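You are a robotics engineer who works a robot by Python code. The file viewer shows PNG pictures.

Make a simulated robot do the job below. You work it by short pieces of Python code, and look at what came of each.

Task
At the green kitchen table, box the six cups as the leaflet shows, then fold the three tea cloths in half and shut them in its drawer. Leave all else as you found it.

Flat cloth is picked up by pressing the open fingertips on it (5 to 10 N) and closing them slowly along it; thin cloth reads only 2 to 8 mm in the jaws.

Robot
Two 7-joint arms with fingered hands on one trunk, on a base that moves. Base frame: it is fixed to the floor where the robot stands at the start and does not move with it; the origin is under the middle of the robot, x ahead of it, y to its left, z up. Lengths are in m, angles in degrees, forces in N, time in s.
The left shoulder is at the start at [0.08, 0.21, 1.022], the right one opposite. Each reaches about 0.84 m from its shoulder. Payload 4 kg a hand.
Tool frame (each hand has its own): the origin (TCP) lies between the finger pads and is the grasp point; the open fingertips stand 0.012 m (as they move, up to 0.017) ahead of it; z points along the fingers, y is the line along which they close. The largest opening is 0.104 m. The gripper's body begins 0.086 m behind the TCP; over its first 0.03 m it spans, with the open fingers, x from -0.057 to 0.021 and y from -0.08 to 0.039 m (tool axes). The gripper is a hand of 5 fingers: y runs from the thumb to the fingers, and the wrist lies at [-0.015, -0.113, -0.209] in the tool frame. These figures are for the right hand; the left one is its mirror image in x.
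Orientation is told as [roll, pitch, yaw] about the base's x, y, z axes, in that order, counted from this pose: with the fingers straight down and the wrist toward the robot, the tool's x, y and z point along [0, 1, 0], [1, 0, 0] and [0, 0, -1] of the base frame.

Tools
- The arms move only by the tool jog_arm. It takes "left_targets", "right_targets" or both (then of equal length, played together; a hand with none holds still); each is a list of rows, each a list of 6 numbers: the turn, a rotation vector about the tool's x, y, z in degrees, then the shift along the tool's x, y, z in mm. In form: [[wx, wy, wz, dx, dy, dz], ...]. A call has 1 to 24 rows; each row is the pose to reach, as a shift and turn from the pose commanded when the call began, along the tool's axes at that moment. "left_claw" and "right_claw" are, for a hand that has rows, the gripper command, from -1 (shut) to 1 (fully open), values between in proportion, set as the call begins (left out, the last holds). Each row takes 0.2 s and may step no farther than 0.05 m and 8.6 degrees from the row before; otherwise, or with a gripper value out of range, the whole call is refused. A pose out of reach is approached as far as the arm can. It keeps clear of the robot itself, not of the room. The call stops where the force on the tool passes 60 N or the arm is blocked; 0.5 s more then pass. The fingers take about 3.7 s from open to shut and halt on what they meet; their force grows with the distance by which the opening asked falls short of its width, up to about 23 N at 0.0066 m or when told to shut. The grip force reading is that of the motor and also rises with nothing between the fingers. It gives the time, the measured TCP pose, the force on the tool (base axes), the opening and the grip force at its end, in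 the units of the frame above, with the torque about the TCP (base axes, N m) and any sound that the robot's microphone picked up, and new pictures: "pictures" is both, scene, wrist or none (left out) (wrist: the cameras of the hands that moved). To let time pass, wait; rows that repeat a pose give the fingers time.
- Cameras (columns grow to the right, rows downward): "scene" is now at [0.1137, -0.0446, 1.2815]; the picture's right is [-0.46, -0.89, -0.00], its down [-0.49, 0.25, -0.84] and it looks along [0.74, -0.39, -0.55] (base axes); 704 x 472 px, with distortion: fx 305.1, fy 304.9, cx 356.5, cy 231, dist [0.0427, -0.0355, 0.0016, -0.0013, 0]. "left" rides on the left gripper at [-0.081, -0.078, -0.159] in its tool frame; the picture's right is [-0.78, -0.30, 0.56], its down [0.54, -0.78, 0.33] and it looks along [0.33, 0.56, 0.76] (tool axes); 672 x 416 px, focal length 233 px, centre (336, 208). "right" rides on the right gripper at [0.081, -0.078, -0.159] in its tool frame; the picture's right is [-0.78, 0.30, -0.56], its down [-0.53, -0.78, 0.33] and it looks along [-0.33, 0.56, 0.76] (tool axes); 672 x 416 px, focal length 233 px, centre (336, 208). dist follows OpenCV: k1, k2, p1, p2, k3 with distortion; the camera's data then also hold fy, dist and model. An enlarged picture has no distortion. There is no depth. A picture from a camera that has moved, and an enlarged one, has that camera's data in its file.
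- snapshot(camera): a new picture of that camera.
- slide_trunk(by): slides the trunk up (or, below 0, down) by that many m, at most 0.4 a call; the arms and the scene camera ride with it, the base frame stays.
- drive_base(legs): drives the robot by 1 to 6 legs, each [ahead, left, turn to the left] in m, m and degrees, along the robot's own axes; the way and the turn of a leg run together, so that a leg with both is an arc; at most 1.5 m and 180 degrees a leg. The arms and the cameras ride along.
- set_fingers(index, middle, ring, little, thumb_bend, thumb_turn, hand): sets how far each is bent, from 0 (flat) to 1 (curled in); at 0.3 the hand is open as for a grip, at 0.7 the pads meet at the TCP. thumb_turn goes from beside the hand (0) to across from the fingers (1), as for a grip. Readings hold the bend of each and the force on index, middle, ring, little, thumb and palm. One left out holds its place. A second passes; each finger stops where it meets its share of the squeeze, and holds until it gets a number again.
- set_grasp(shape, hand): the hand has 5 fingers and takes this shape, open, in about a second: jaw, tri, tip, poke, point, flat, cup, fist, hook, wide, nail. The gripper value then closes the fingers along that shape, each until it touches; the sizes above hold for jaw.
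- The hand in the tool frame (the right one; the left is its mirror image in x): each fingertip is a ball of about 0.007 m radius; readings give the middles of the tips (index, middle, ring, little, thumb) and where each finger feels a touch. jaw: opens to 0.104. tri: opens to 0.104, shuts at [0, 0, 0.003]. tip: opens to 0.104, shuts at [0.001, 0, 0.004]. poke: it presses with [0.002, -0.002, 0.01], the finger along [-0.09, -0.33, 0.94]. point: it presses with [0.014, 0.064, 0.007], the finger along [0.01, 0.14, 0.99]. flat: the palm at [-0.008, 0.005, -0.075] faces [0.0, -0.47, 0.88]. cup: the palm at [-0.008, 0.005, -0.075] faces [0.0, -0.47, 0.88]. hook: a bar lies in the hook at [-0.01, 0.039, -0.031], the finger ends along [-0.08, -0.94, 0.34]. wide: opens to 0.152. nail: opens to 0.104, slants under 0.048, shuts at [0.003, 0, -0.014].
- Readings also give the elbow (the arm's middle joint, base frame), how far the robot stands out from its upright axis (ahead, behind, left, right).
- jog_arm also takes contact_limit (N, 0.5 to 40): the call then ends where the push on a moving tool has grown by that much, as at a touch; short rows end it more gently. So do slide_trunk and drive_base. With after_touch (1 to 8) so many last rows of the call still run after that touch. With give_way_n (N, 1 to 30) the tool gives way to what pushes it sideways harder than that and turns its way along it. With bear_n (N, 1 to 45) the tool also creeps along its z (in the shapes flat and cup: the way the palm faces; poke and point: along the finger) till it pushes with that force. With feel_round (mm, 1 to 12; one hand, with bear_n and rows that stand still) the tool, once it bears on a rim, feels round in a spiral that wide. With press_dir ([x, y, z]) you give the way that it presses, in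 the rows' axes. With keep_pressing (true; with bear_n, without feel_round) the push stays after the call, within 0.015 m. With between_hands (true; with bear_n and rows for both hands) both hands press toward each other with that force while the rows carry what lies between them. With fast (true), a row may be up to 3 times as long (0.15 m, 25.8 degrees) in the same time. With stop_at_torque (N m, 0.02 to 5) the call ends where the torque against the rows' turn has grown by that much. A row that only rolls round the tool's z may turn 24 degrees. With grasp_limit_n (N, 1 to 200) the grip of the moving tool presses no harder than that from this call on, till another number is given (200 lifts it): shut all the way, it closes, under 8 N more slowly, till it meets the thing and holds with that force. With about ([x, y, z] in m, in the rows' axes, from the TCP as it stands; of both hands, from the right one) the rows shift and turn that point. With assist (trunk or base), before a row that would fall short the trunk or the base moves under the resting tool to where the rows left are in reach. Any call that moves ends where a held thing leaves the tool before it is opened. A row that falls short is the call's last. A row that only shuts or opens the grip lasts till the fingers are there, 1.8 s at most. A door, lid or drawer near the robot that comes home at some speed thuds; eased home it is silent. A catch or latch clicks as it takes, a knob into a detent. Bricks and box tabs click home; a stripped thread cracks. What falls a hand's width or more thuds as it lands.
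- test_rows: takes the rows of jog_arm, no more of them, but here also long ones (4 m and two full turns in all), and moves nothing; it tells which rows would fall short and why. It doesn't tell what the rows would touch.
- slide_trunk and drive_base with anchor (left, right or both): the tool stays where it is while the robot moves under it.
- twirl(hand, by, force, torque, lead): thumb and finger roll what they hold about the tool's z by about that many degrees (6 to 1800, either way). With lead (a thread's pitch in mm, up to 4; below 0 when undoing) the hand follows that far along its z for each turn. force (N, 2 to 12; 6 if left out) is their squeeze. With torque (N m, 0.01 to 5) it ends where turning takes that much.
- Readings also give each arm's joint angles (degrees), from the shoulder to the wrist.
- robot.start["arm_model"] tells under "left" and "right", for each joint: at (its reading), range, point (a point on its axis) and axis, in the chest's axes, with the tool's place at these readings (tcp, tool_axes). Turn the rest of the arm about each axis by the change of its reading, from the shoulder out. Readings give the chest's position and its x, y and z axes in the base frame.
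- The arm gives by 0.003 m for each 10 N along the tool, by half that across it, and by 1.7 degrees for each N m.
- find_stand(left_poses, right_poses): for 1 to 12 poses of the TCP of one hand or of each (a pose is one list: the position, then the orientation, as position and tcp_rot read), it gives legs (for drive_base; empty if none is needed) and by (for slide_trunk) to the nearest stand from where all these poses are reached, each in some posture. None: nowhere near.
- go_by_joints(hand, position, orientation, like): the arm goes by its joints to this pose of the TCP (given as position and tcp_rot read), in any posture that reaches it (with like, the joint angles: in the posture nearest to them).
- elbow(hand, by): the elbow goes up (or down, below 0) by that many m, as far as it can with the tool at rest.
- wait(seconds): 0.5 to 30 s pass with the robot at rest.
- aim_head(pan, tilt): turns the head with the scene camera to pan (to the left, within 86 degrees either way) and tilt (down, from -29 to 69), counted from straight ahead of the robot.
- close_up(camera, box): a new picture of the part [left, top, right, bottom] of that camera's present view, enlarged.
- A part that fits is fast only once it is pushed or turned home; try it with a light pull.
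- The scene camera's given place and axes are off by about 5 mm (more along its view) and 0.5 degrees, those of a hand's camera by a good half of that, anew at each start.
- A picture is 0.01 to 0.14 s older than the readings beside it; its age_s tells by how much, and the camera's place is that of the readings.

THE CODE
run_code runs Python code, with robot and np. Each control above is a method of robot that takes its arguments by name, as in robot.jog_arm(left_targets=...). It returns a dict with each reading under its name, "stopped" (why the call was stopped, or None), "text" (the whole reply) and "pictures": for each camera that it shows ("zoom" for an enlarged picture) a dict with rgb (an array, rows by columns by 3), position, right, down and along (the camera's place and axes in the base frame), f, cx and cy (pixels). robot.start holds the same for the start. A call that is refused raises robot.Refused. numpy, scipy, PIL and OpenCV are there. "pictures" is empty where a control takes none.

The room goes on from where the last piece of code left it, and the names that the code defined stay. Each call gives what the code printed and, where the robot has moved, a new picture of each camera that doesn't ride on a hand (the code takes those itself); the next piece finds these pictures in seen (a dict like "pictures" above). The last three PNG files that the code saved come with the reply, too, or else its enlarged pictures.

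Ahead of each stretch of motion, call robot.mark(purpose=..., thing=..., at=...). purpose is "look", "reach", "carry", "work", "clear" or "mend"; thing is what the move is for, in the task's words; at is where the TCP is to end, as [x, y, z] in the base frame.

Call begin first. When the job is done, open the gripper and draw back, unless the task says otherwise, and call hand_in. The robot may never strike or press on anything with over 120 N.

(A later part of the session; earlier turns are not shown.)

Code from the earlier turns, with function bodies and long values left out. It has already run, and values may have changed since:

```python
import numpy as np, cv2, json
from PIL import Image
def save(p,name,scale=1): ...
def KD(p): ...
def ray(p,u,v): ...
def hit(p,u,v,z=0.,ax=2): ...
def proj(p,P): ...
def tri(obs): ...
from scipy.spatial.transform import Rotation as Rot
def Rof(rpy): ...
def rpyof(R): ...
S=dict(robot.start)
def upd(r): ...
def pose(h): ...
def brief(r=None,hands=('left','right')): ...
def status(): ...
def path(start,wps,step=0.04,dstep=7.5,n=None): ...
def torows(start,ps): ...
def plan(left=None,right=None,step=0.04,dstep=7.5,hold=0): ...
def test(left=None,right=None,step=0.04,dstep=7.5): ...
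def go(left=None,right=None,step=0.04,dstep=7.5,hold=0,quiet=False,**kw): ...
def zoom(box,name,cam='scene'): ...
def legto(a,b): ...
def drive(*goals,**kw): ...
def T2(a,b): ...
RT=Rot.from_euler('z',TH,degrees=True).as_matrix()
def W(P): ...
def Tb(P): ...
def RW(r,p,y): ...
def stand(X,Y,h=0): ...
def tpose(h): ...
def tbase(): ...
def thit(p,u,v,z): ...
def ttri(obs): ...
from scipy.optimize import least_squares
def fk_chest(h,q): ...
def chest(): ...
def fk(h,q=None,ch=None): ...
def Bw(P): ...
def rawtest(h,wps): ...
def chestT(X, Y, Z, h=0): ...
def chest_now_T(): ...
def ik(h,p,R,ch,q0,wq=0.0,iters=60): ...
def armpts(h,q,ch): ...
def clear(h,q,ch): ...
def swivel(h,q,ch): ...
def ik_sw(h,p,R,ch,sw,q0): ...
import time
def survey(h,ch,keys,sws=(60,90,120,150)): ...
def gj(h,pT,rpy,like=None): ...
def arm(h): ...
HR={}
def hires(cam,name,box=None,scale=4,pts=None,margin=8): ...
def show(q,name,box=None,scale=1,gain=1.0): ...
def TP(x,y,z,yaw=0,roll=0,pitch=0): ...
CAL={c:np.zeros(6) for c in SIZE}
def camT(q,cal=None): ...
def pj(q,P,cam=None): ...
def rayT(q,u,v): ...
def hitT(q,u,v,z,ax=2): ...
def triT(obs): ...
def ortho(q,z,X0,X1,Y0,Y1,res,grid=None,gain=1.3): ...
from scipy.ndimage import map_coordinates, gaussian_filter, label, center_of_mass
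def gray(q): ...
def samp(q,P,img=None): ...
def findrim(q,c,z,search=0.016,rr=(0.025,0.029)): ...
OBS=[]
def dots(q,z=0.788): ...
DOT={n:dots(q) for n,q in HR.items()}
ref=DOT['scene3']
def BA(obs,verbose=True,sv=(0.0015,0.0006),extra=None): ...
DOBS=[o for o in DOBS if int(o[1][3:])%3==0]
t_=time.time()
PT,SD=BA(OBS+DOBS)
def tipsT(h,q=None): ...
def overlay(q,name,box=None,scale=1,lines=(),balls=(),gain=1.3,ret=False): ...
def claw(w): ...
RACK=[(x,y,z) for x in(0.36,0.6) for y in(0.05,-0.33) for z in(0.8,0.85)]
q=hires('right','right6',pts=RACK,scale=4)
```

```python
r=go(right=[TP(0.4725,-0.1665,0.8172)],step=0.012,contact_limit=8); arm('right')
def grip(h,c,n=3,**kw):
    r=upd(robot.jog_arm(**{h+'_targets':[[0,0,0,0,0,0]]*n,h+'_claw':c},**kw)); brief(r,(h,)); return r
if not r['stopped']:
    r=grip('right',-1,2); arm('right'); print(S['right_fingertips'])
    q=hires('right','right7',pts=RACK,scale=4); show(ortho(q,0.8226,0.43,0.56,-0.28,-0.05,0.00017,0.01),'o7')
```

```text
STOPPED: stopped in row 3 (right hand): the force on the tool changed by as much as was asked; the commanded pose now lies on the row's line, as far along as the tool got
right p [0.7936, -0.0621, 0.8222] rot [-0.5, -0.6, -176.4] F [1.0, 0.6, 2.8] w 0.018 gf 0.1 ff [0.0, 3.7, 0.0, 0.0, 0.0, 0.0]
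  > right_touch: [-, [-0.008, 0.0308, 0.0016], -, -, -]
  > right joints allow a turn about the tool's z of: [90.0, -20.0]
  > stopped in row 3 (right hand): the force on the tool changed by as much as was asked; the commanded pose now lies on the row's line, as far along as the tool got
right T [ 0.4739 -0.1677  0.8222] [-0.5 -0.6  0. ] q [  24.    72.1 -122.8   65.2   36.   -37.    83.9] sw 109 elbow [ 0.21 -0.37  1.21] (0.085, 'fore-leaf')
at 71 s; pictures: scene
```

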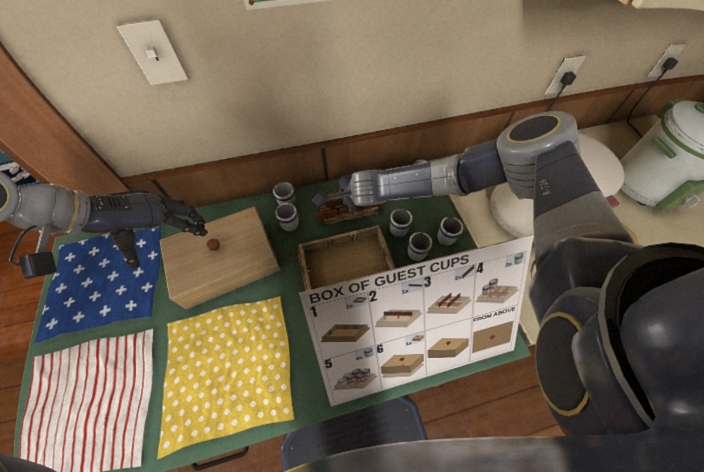

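```python
RK=[(x,y,z) for x in(0.43,0.56) for y in(-0.06,-0.27) for z in(0.79,0.88)]
q=hires('left','left7',pts=RK,scale=6); overlay(q,'a',None,2,balls=[(t,0.007) for t in tipsT('right')[[0,1,4]]])
q=hires('right','right7',pts=RK,scale=4); overlay(q,'b',None,1,balls=[(t,0.007) for t in tipsT('right')[[0,1,4]]])
show(ortho(q,0.8226,0.43,0.56,-0.28,-0.05,0.00017,0.01),'o7'); print(tipsT('right'),S['right_bend'])
```

```text
[[ 0.4893 -0.1589  0.8179]
 [ 0.4899 -0.1773  0.8186]
 [ 0.4661 -0.1924  0.8779]
 [ 0.4659 -0.2037  0.8844]
 [ 0.4572 -0.168   0.8192]] [0.63, 0.63, 0.95, 0.96, 0.63, 1.0]
at 71 s; pictures: a.png, b.png, o7.png
```

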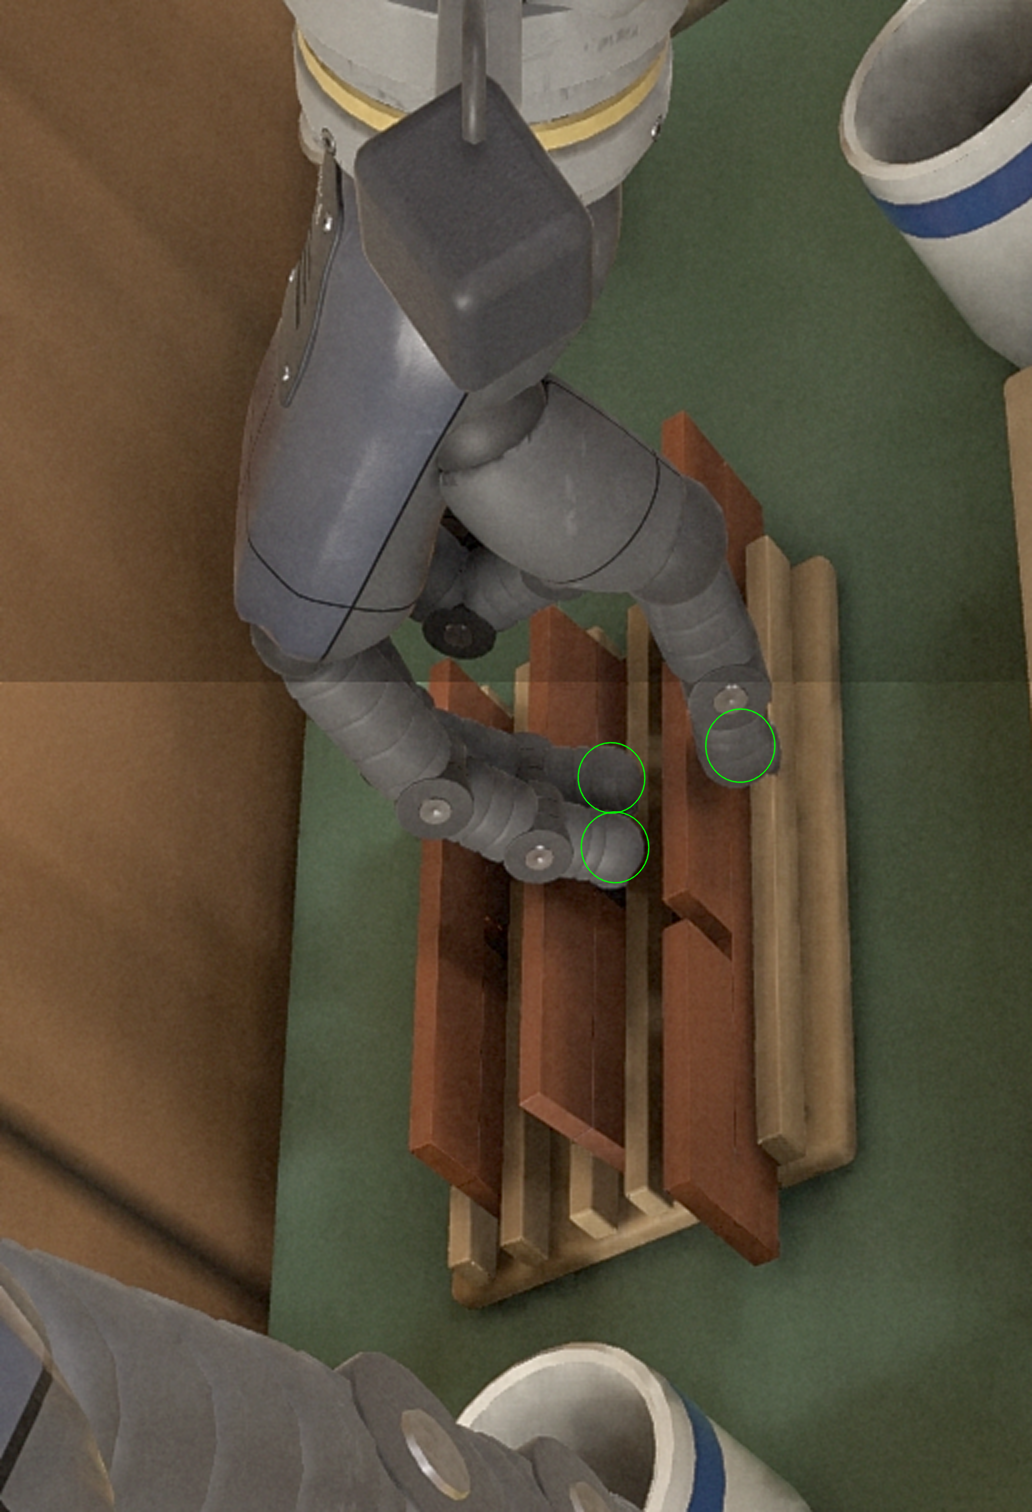

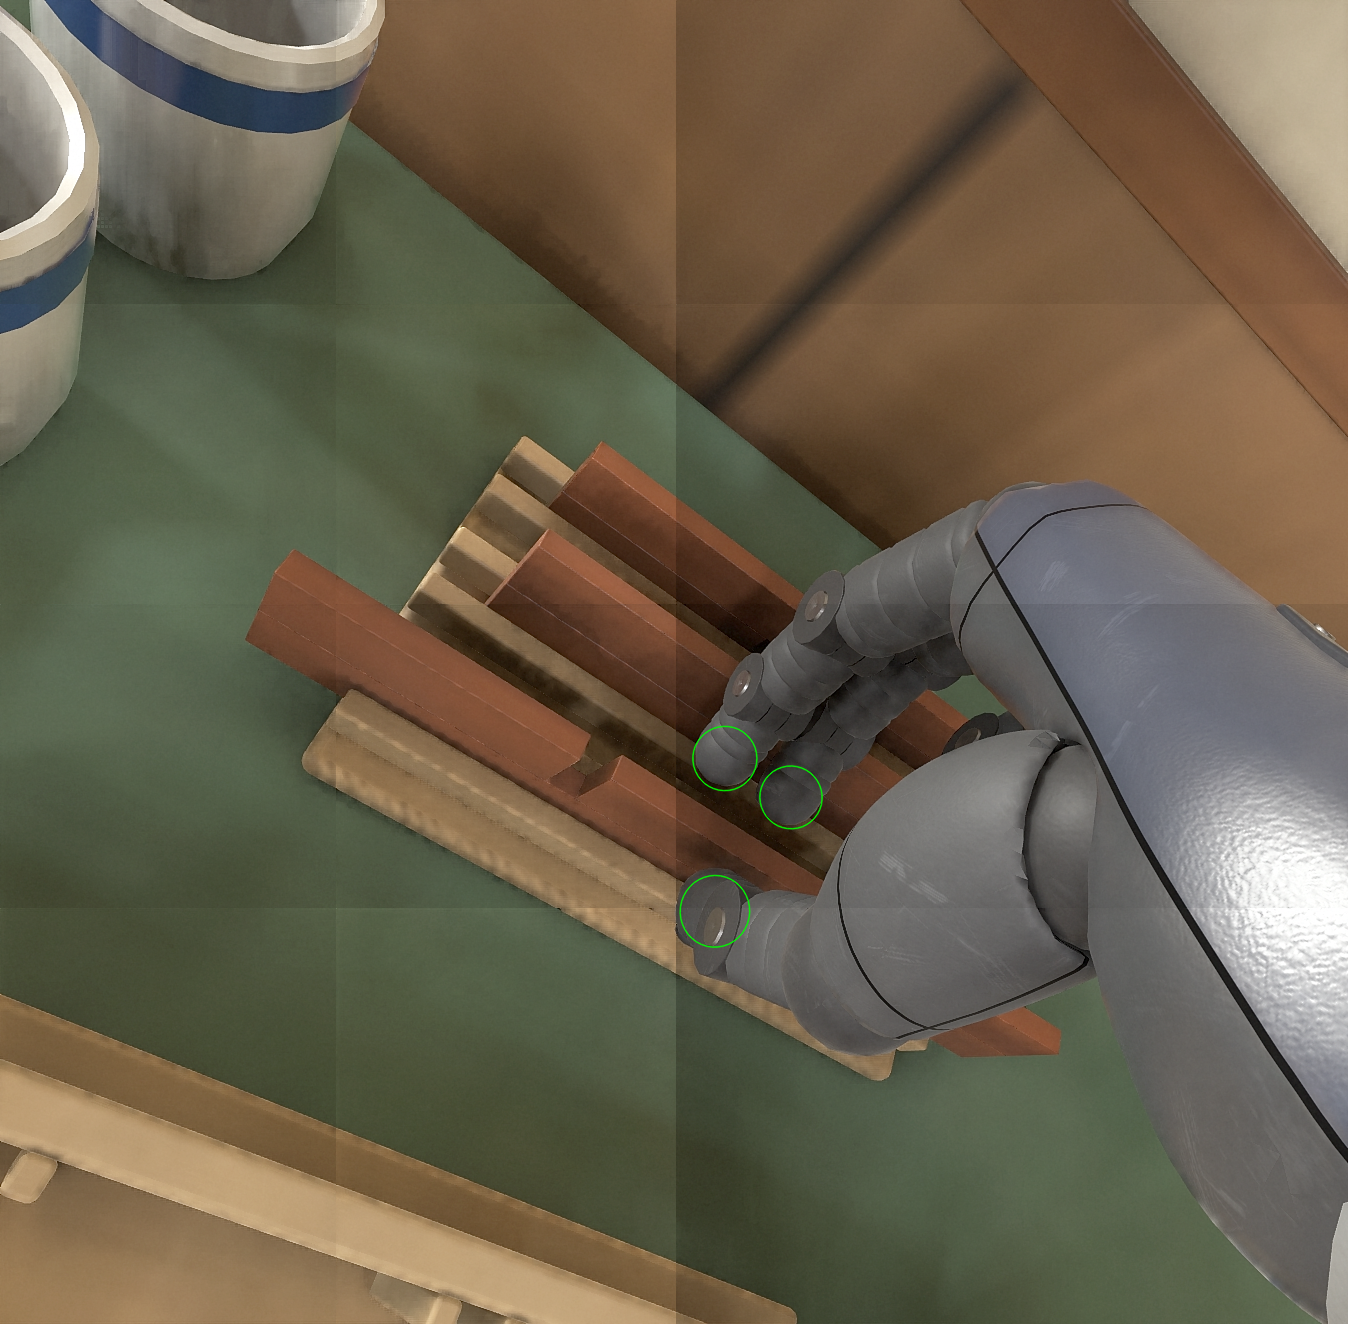

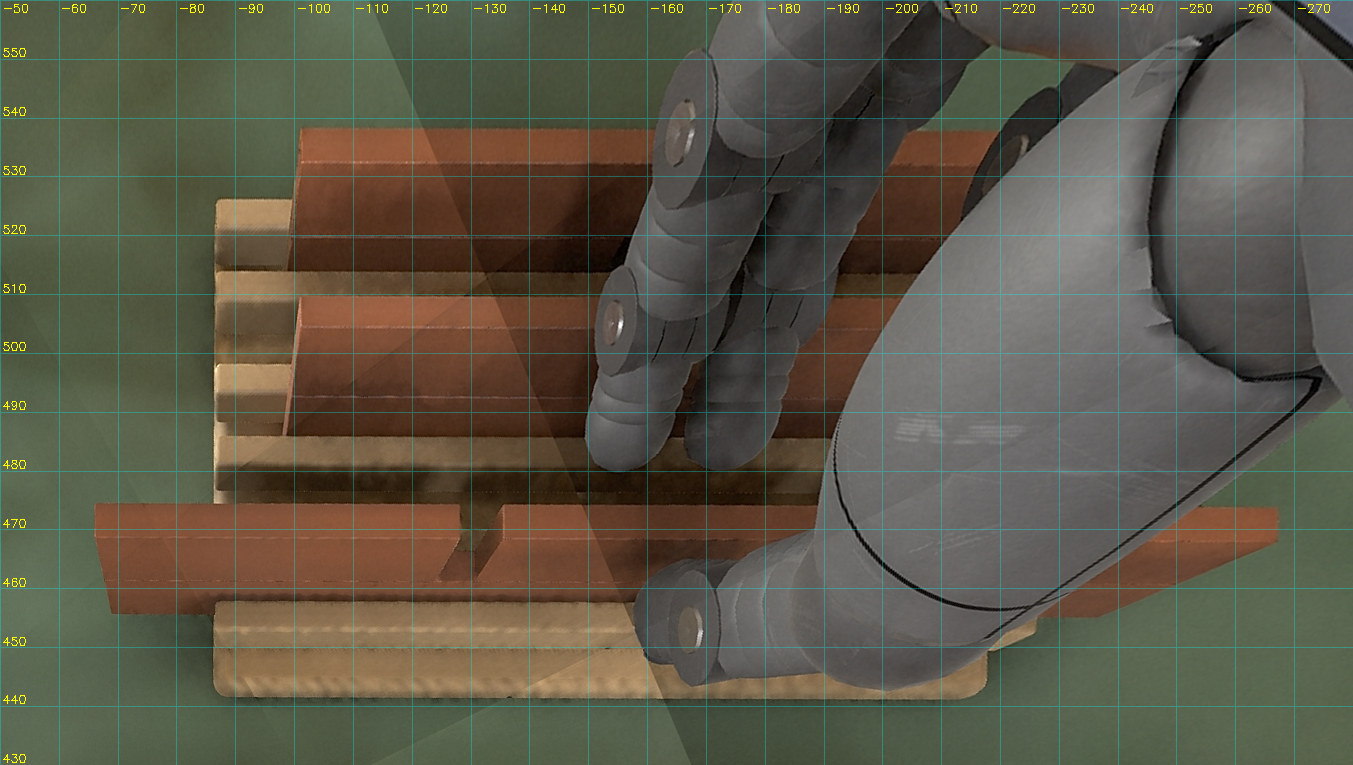

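```python
robot.mark(purpose="reach",thing="long divider",at=list(W([0.472,-0.167,0.8188])))
r=go(right=[TP(0.4705,-0.167,0.8215),TP(0.4705,-0.167,0.8188)],step=0.003,right_claw=claw(0.0128)); arm('right'); print(tipsT('right'))
r=go(right=[TP(0.472,-0.167,0.8188)],hold=3,right_claw=-1); arm('right'); print(tipsT('right'),S['right_fingertips'])
q=hires('right','right8',pts=RK,scale=4); show(ortho(q,0.8226,0.43,0.56,-0.28,-0.05,0.00017,0.01),'o8')
q=hires('left','left8',pts=RK,scale=6); overlay(q,'a',None,1.5,balls=[(t,0.007) for t in tipsT('right')[[0,1,4]]])
```

```text
right p [0.7966, -0.0631, 0.8214] rot [0.2, 0.2, -176.5] F [-0.4, 1.4, 7.4] w 0.0137 gf 5.0 ff [1.6, 7.4, 0.0, 0.0, 3.0, 0.1]
  > right_touch: [[0.008, 0.0055, 0.0025], [-0.0087, 0.027, 0.0017], -, -, [0.0008, -0.0014, 0.0007]]
  > right joints allow a turn about the tool's z of: [90.0, -20.0]
right T [ 0.471  -0.1665  0.8214] [ 0.2  0.2 -0.1] q [  24.2   72.  -122.7   65.3   37.5  -36.6   83. ] sw 109 elbow [ 0.21 -0.37  1.21] (0.084, 'fore-leaf')
[[ 0.481  -0.1588  0.8183]
 [ 0.4819 -0.1762  0.819 ]
 [ 0.4642 -0.1921  0.8821]
 [ 0.4629 -0.2026  0.8888]
 [ 0.4637 -0.1661  0.8202]]
right p [0.7951, -0.064, 0.821] rot [0.2, -0.2, -176.4] F [0.1, 0.7, 12.0] w 0.0091 gf 22.8 ff [9.3, 20.6, 0.0, 0.0, 18.4, 0.0]
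  > left_mean force: [-0.29, -0.25, -0.25]
  > right_mean force: [-0.28, 1.23, 11.53]
  > right_touch: [[0.0074, 0.0056, 0.003], [-0.0088, 0.0258, 0.0012], -, -, [0.0006, -0.0005, 0.0006]]
  > right joints allow a turn about the tool's z of: [90.0, -20.0]
right T [ 0.4725 -0.1657  0.821 ] [ 0.2 -0.2  0. ] q [  24.    71.8 -122.5   64.7   37.   -36.4   83. ] sw 108 elbow [ 0.21 -0.37  1.21] (0.084, 'fore-leaf')
[[ 0.4818 -0.1573  0.8181]
 [ 0.4819 -0.1748  0.8192]
 [ 0.4671 -0.1909  0.8865]
 [ 0.4668 -0.2028  0.8903]
 [ 0.4666 -0.1645  0.8206]] [[0.0083, 0.0093, 0.003], [-0.0092, 0.0094, 0.0018], [-0.025, -0.0052, -0.0656], [-0.0369, -0.0055, -0.0694], [0.0012, -0.0059, 0.0004]]
at 73 s; pictures: scene, o8.png, a.png
```

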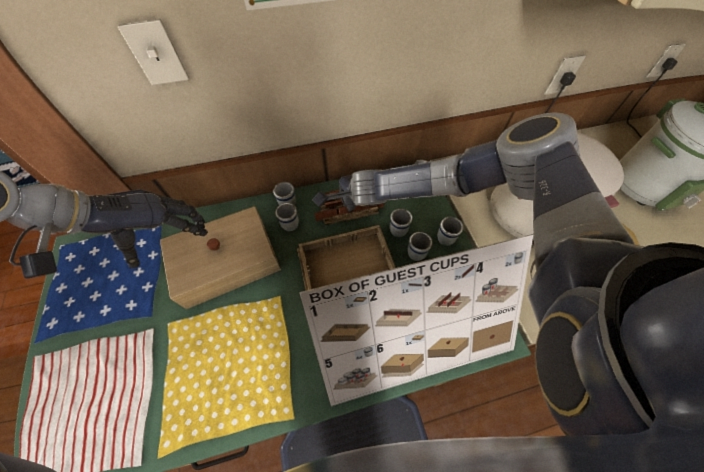

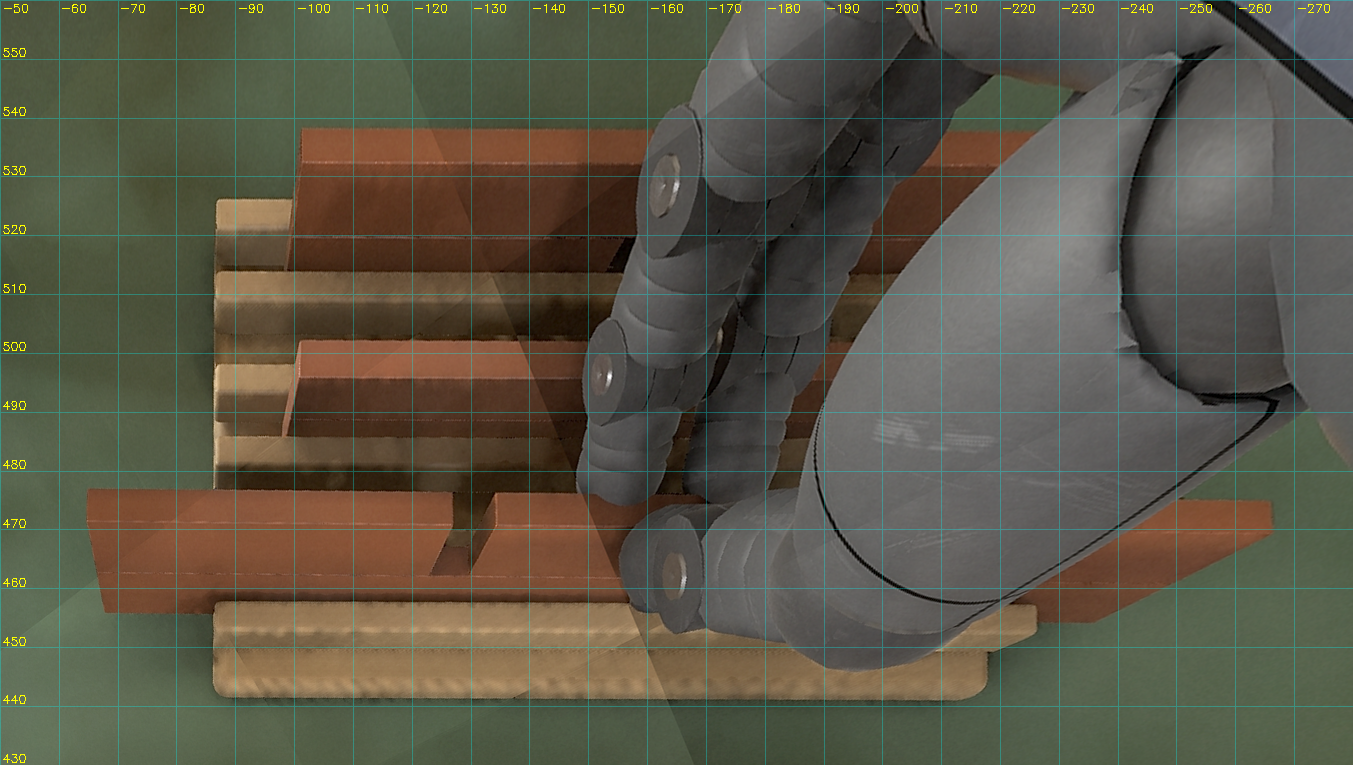

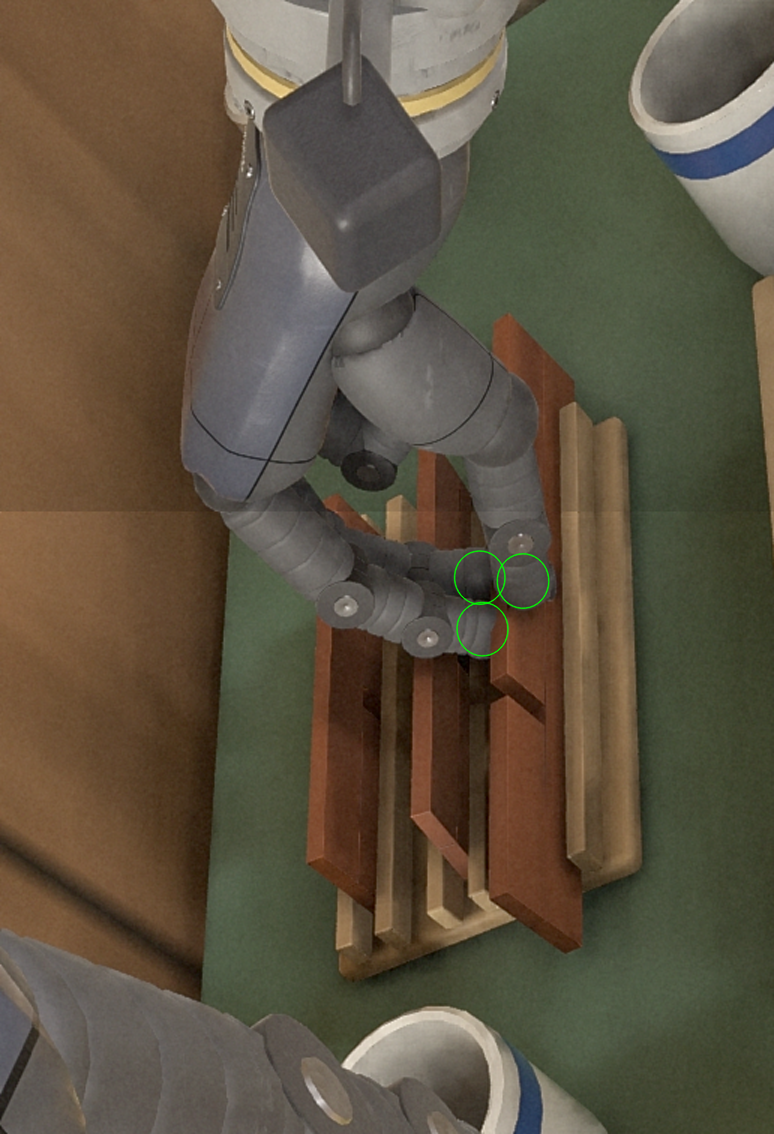

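```python
robot.mark(purpose="carry",thing="long divider",at=list(W([0.318,-0.113,0.82])))
r=go(right=[TP(0.4725,-0.166,0.835),TP(0.468,-0.166,0.875)],step=0.01); arm('right'); print(S['right_fingertips'])
RK2=[(x,y,z) for x in(0.43,0.56) for y in(-0.05,-0.28) for z in(0.79,0.9)]
q=hires('right','right9',pts=RK2,scale=4); overlay(q,'b',None,0.8)
q=hires('left','left9',pts=RK2,scale=6); overlay(q,'a',None,1.5,balls=[(t,0.007) for t in tipsT('right')[[0,1,4]]])
```

```text
right p [0.8016, -0.0617, 0.8688] rot [-0.2, 0.8, -176.5] F [-0.4, -0.2, 0.2] w 0.0086 gf 22.8 ff [10.0, 7.2, 0.0, 0.0, 17.2, 0.1]
  > right_touch: [[0.0071, 0.0052, 0.0036], [-0.0099, 0.0038, 0.0004], -, -, [0.0, -0.0015, 0.0005]]
  > right joints allow a turn about the tool's z of: [100.0, -20.0]
right T [ 0.4659 -0.1676  0.8688] [-0.2  0.8 -0.1] q [  26.7   78.9 -121.5   73.6   42.8  -41.3   80.9] sw 110 elbow [ 0.21 -0.39  1.24] (0.111, 'fore-leaf')
[[0.0071, 0.0096, 0.0039], [-0.0092, 0.0094, 0.0018], [-0.0244, -0.0042, -0.0651], [-0.0369, -0.0055, -0.0694], [0.0012, -0.0059, 0.0004]]
at 75 s; pictures: scene, b.png, a.png
```

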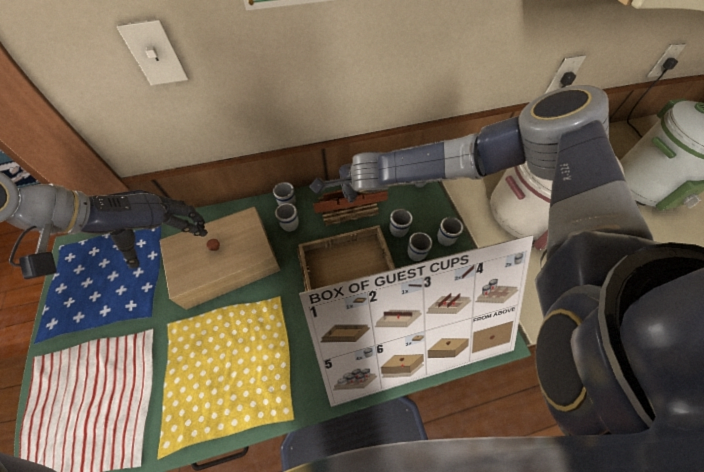

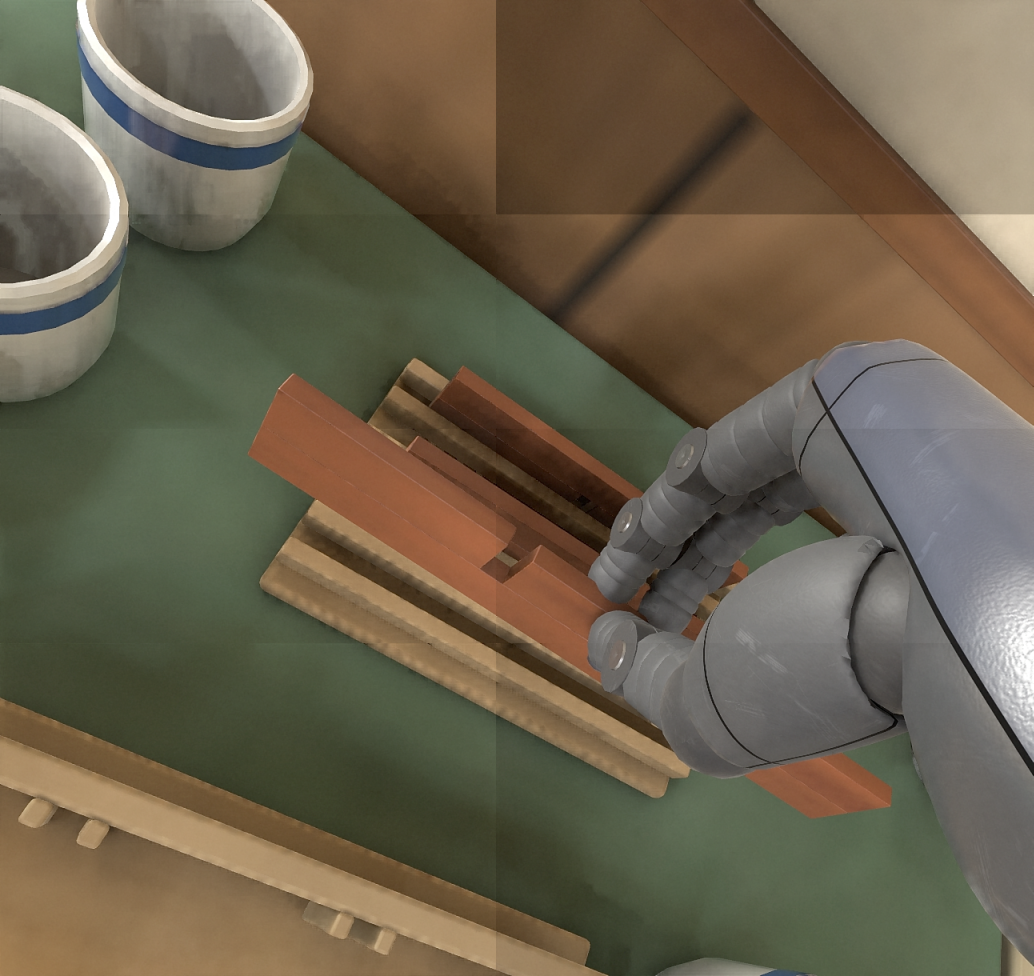

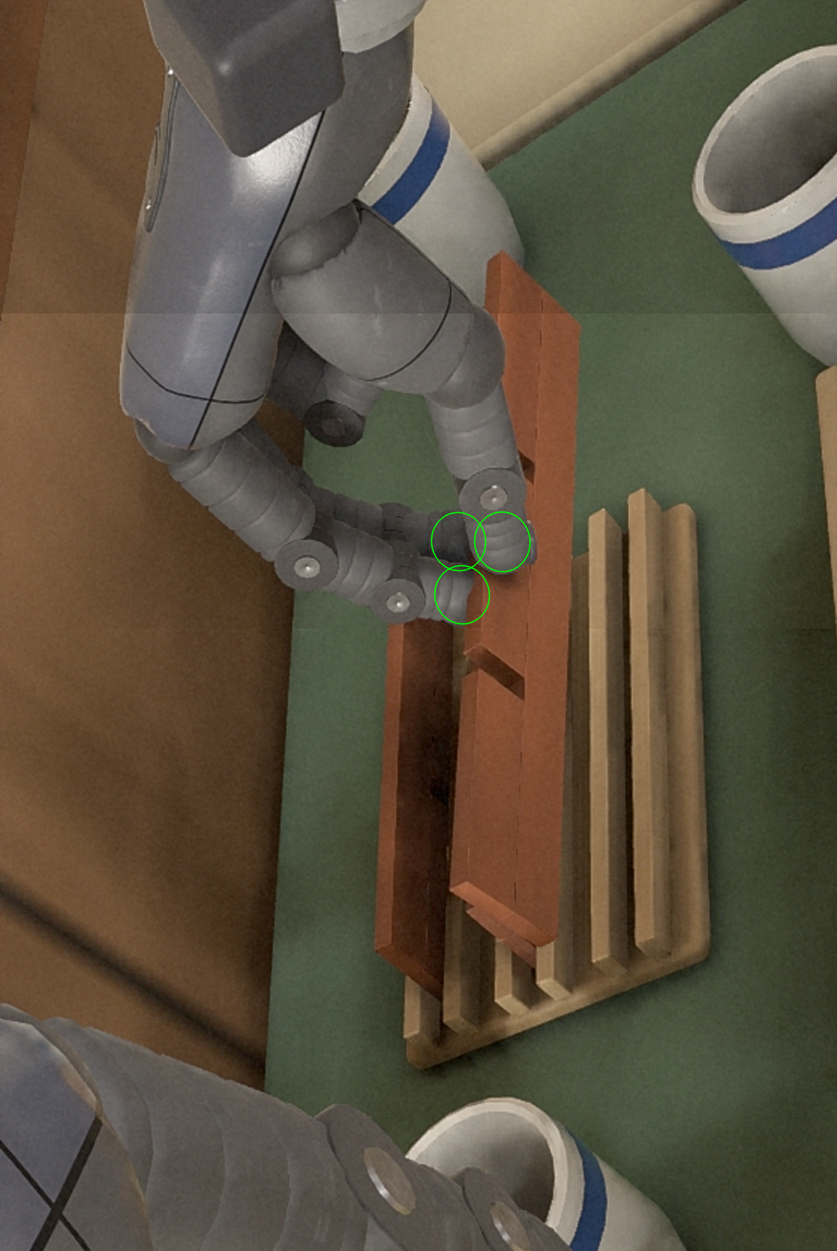

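```python
A_,B_=HR['right9'],HR['left9']
def sc(u,v,s): return ((u+0.5)/s-0.5,(v+0.5)/s-0.5)
cor={'TBL':((293,374),(449,888)),'TFL':((279,388),(467,881)),'BFL':((249,454),(556,940)),'TFR':((890,805),(501,252)),'TBR':((891,789),(487,258)),'BFR':((814,818),(580,330))}
C3={}
for k,(a,b_) in cor.items():
    C3[k],e=triT([(A_,*sc(*a,0.8)),(B_,*sc(*b_,1.5))]); print(k,C3[k],e)
print(C3['TFL']-C3['BFL'],C3['TFR']-C3['BFR'],C3['TFL']-C3['TFR'])
```

```text
TBL [ 0.476  -0.0672  0.8666] [0.0001 0.0001]
TFL [ 0.4708 -0.0668  0.8667] [0.0002 0.0002]
BFL [ 0.4671 -0.0675  0.8349] [0.0001 0.0001]
TFR [ 0.4594 -0.27    0.8706] [0.0005 0.0005]
TBR [ 0.4629 -0.2678  0.8725] [0.0001 0.0001]
BFR [ 0.4579 -0.2766  0.834 ] [0.0009 0.0009]
[0.0037 0.0007 0.0318] [0.0015 0.0066 0.0366] [ 0.0114  0.2032 -0.0038]
at 75 s; pictures: none, as the robot has not moved
```

```python
def colim(q):
    if 'c' not in q: q['c']=[np.log(gaussian_filter(q['rgb'][...,k].astype(np.float32),0.9)+12) for k in range(3)]
    return q['c']
def box_edges(c,dims,C):
    """visible edges of a box centred at c (object frame) for camera centre C (object frame)"""
    h=np.array(dims)/2; c=np.array(c,float); out=[]
    for ax in range(3):
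        a,b_=[k for k in range(3) if k!=ax]
        for sa in(-1,1):
            for sb in(-1,1):
                if (C[a]-c[a])*sa>h[a] or (C[b_]-c[b_])*sb>h[b_]:
                    p=c.copy(); p[a]+=sa*h[a]; p[b_]+=sb*h[b_]; p0_=p.copy(); p1_=p.copy(); p0_[ax]-=h[ax]; p1_[ax]+=h[ax]; out.append((p0_,p1_))
    return out
def edgefit(views,model,p,R,prm=(),free=(0,1,2,3,4,5),ranges=(14,8,4,3),mask=None,ns=None,verbose=True):
    """model(prm,Cobj)->list of segments"""
    p=np.array(p,float); R=np.array(R); prm=np.array(prm,float); free=list(free)
    for rg in ranges:
        data=[]
        for q in views:
            C,A=camT(q); Co=R.T@(C-p); segs=model(prm,Co); rec=[]
            for si,(a,b_) in enumerate(segs):
                n=int(np.clip(np.linalg.norm(b_-a)/0.0015,4,50)); t=np.linspace(0.12,0.88,n) if n<20 else np.linspace(0.03,0.97,n)
                P=(a+np.outer(t,b_-a))@R.T+p; uv=pj(q,P); d=uv[-1]-uv[0]
                if np.linalg.norm(d)<3: continue
                d/=np.linalg.norm(d); nr=np.array([-d[1],d[0]]); s=np.arange(-rg,rg+0.01,0.25)
                G=0
                for ch_ in colim(q):
                    V=np.mean([map_coordinates(ch_,[uv[:,1,None]+nr[1]*s+d[1]*o,uv[:,0,None]+nr[0]*s+d[0]*o],order=1,cval=np.nan) for o in(-2,0,2)],0)
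                    G=G+np.gradient(V,0.25,axis=1)**2
                G=np.nan_to_num(np.sqrt(G)); k=(G*np.exp(-0.5*(s/(0.7*rg))**2)).argmax(1); g=G[np.arange(n),k]
                ok=(g>0.035)&(k>0)&(k<len(s)-1)
                if mask is not None: ok&=mask(q,uv,nr)
                for i in np.where(ok)[0]: rec.append((si,t[i],*nr,(uv[i]+nr*s[k[i]])@nr,min(1,g[i]/0.12)))
            if rec: data.append((q,(C,A),Co,np.array(rec)))
        def un(x):
            y=np.zeros(6); y[free]=x[:len(free)]
            return p+y[:3],Rot.from_rotvec(y[3:]*10).as_matrix()@R,prm+x[len(free):]
        def res(x):
            p_,R_,m_=un(x); out=[]
            for q,cam,Co,rec in data:
                sg=np.array(model(m_,Co)); 
                if len(sg)<=rec[:,0].max(): sg=np.array(model(prm,Co))
                sg=sg[rec[:,0].astype(int)]; P=(sg[:,0]+(sg[:,1]-sg[:,0])*rec[:,1:2])@R_.T+p_
                out.append(((pj(q,P,cam)*rec[:,2:4]).sum(1)-rec[:,4])*np.sqrt(rec[:,5]))
            return np.concatenate(out+[x/0.01])
        f=least_squares(res,np.zeros(len(free)+len(prm)),loss='cauchy',f_scale=max(0.5,rg/6),x_scale=0.001,diff_step=None)
        p,R,prm=un(f.x)
    if verbose: print('fit p',p,'rpy',Rot.from_matrix(R).as_euler('xyz',degrees=True).round(2),'prm',prm,'n',len(f.fun),'med %.2f'%np.median(np.abs(f.fun)))
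    return p,R,prm
def redmask(q,uv,nr):
    im=q['rgb']; ok=np.zeros(len(uv),bool); grey=np.zeros(len(uv),bool)
    for s in(-7,7):
        ij=np.clip(np.round(uv+nr*s).astype(int),0,[im.shape[1]-1,im.shape[0]-1]); c=im[ij[:,1],ij[:,0]].astype(float)
        ok|=(c[:,0]>1.55*c[:,1]); grey|=(np.abs(c[:,0]-c[:,2])<0.12*c[:,0]+3)&(np.abs(c[:,0]-c[:,1])<0.1*c[:,0]+3)&(c[:,0]<130)
    return ok&~grey
def segsT(model,prm,p,R,q):
    Co=R.T@(camT(q)[0]-p); return [np.array(s)@R.T+p for s in model(prm,Co)]
def fitshow(views,model,p,R,prm,name,width=1300,extra=()):
    ims=[]
    for q in views:
        L=segsT(model,prm,p,R,q); uv=pj(q,np.concatenate(L)); bx=[uv[:,0].min()-40,uv[:,1].min()-40,uv[:,0].max()+40,uv[:,1].max()+40]
        s_=min(width/(bx[2]-bx[0]),1100/(bx[3]-bx[1]),4)
        ims.append(overlay(q,None,bx,s_,L+list(extra),ret=True))
    for i,im in enumerate(ims): Image.fromarray(im).save('%s%d.png'%(name,i))
mlong=lambda m,C: box_edges([0,0,0],m,C)
Rz=lambda a: Rot.from_euler('z',a,degrees=True).as_matrix()
Rg=Rot.from_euler('xyz',[-1.2,6.5,-3.4],degrees=True).as_matrix()
pL,RL,dL=edgefit([A_,B_],mlong,[0.4658,-0.168,0.853],Rg,[0.006,0.2015,0.033],mask=redmask)
fitshow([A_,B_],mlong,pL,RL,dL,'f')
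```

```text
fit p [ 0.4653 -0.1684  0.8533] rpy [-1.26  7.41 -3.61] prm [0.0057 0.2031 0.032 ] n 300 med 0.22
at 75 s; pictures: f0.png, f1.png
```

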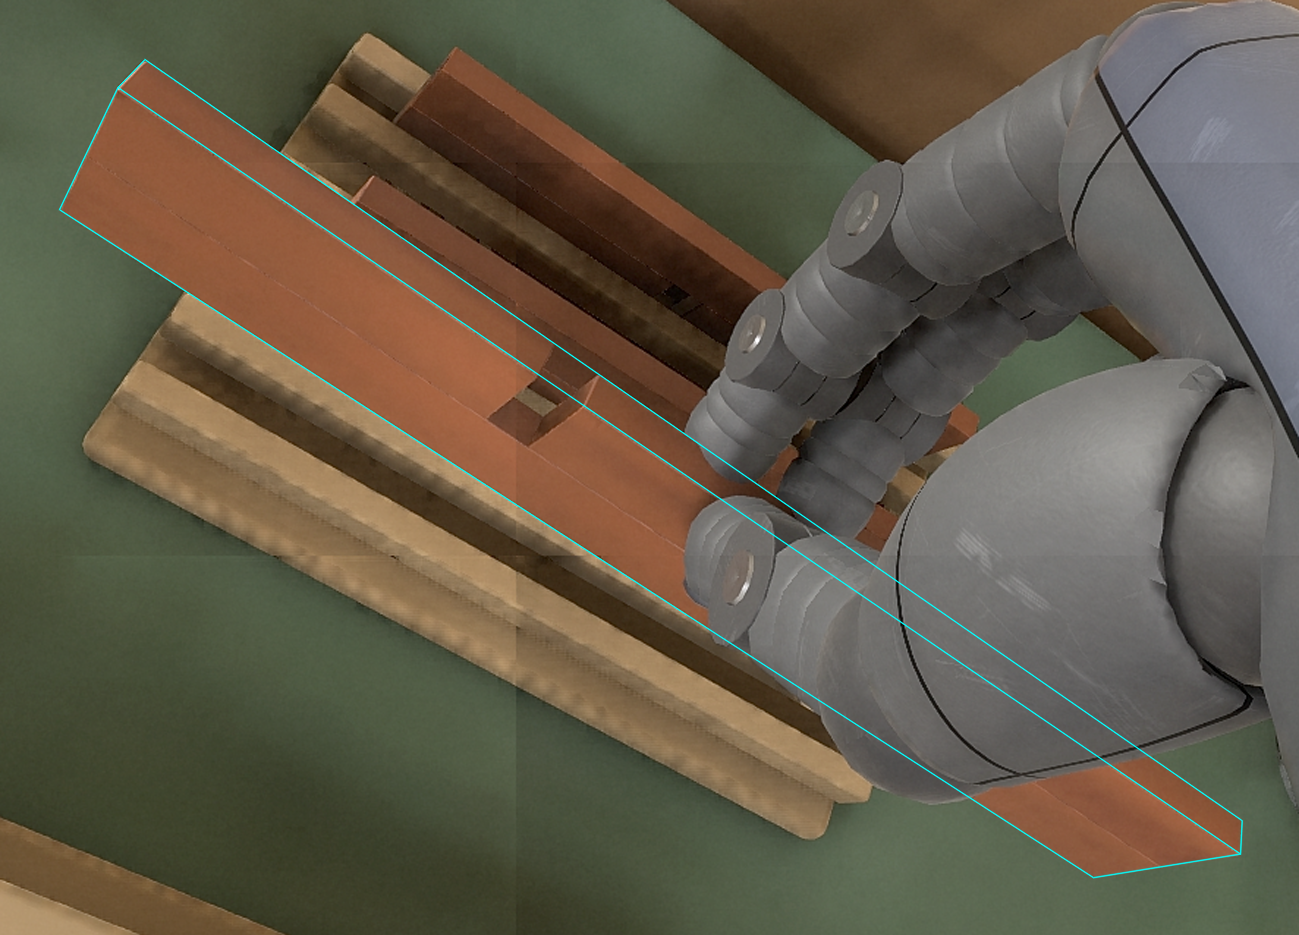

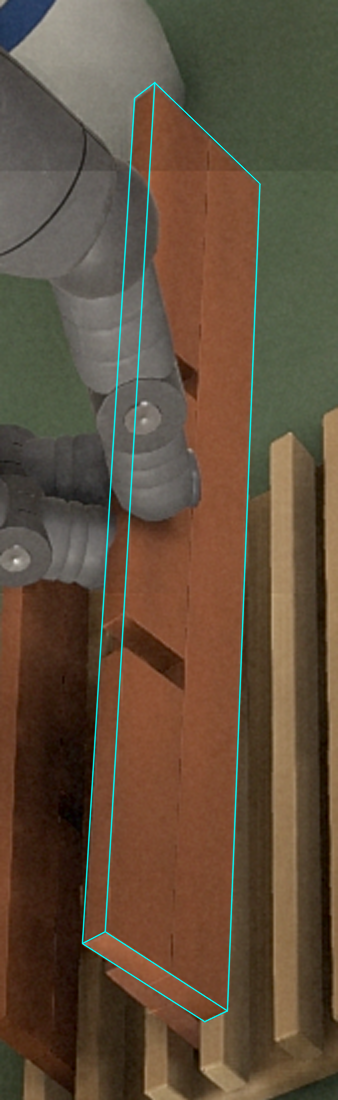

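```python
def toolT(h):
    p,R=pose(h); return Tb(p),RT.T@R
tp,tR=toolT('right'); G_p=tR.T@(pL-tp); G_R=tR.T@RL; print(G_p)
show(ortho(HR['right4'],0.8226,0.23,0.41,-0.24,0.01,0.00018,0.01,1.6),'o4')
show(ortho(HR['left4'],0.8226,0.23,0.41,-0.24,0.01,0.00018,0.01,1.6),'o5')
show(ortho(HR['right5'],0.8226,0.23,0.41,-0.24,0.01,0.00018,0.01,1.6),'o6')
```

```text
[-0.0008 -0.0004  0.0155]
at 75 s; pictures: o4.png, o5.png, o6.png
```

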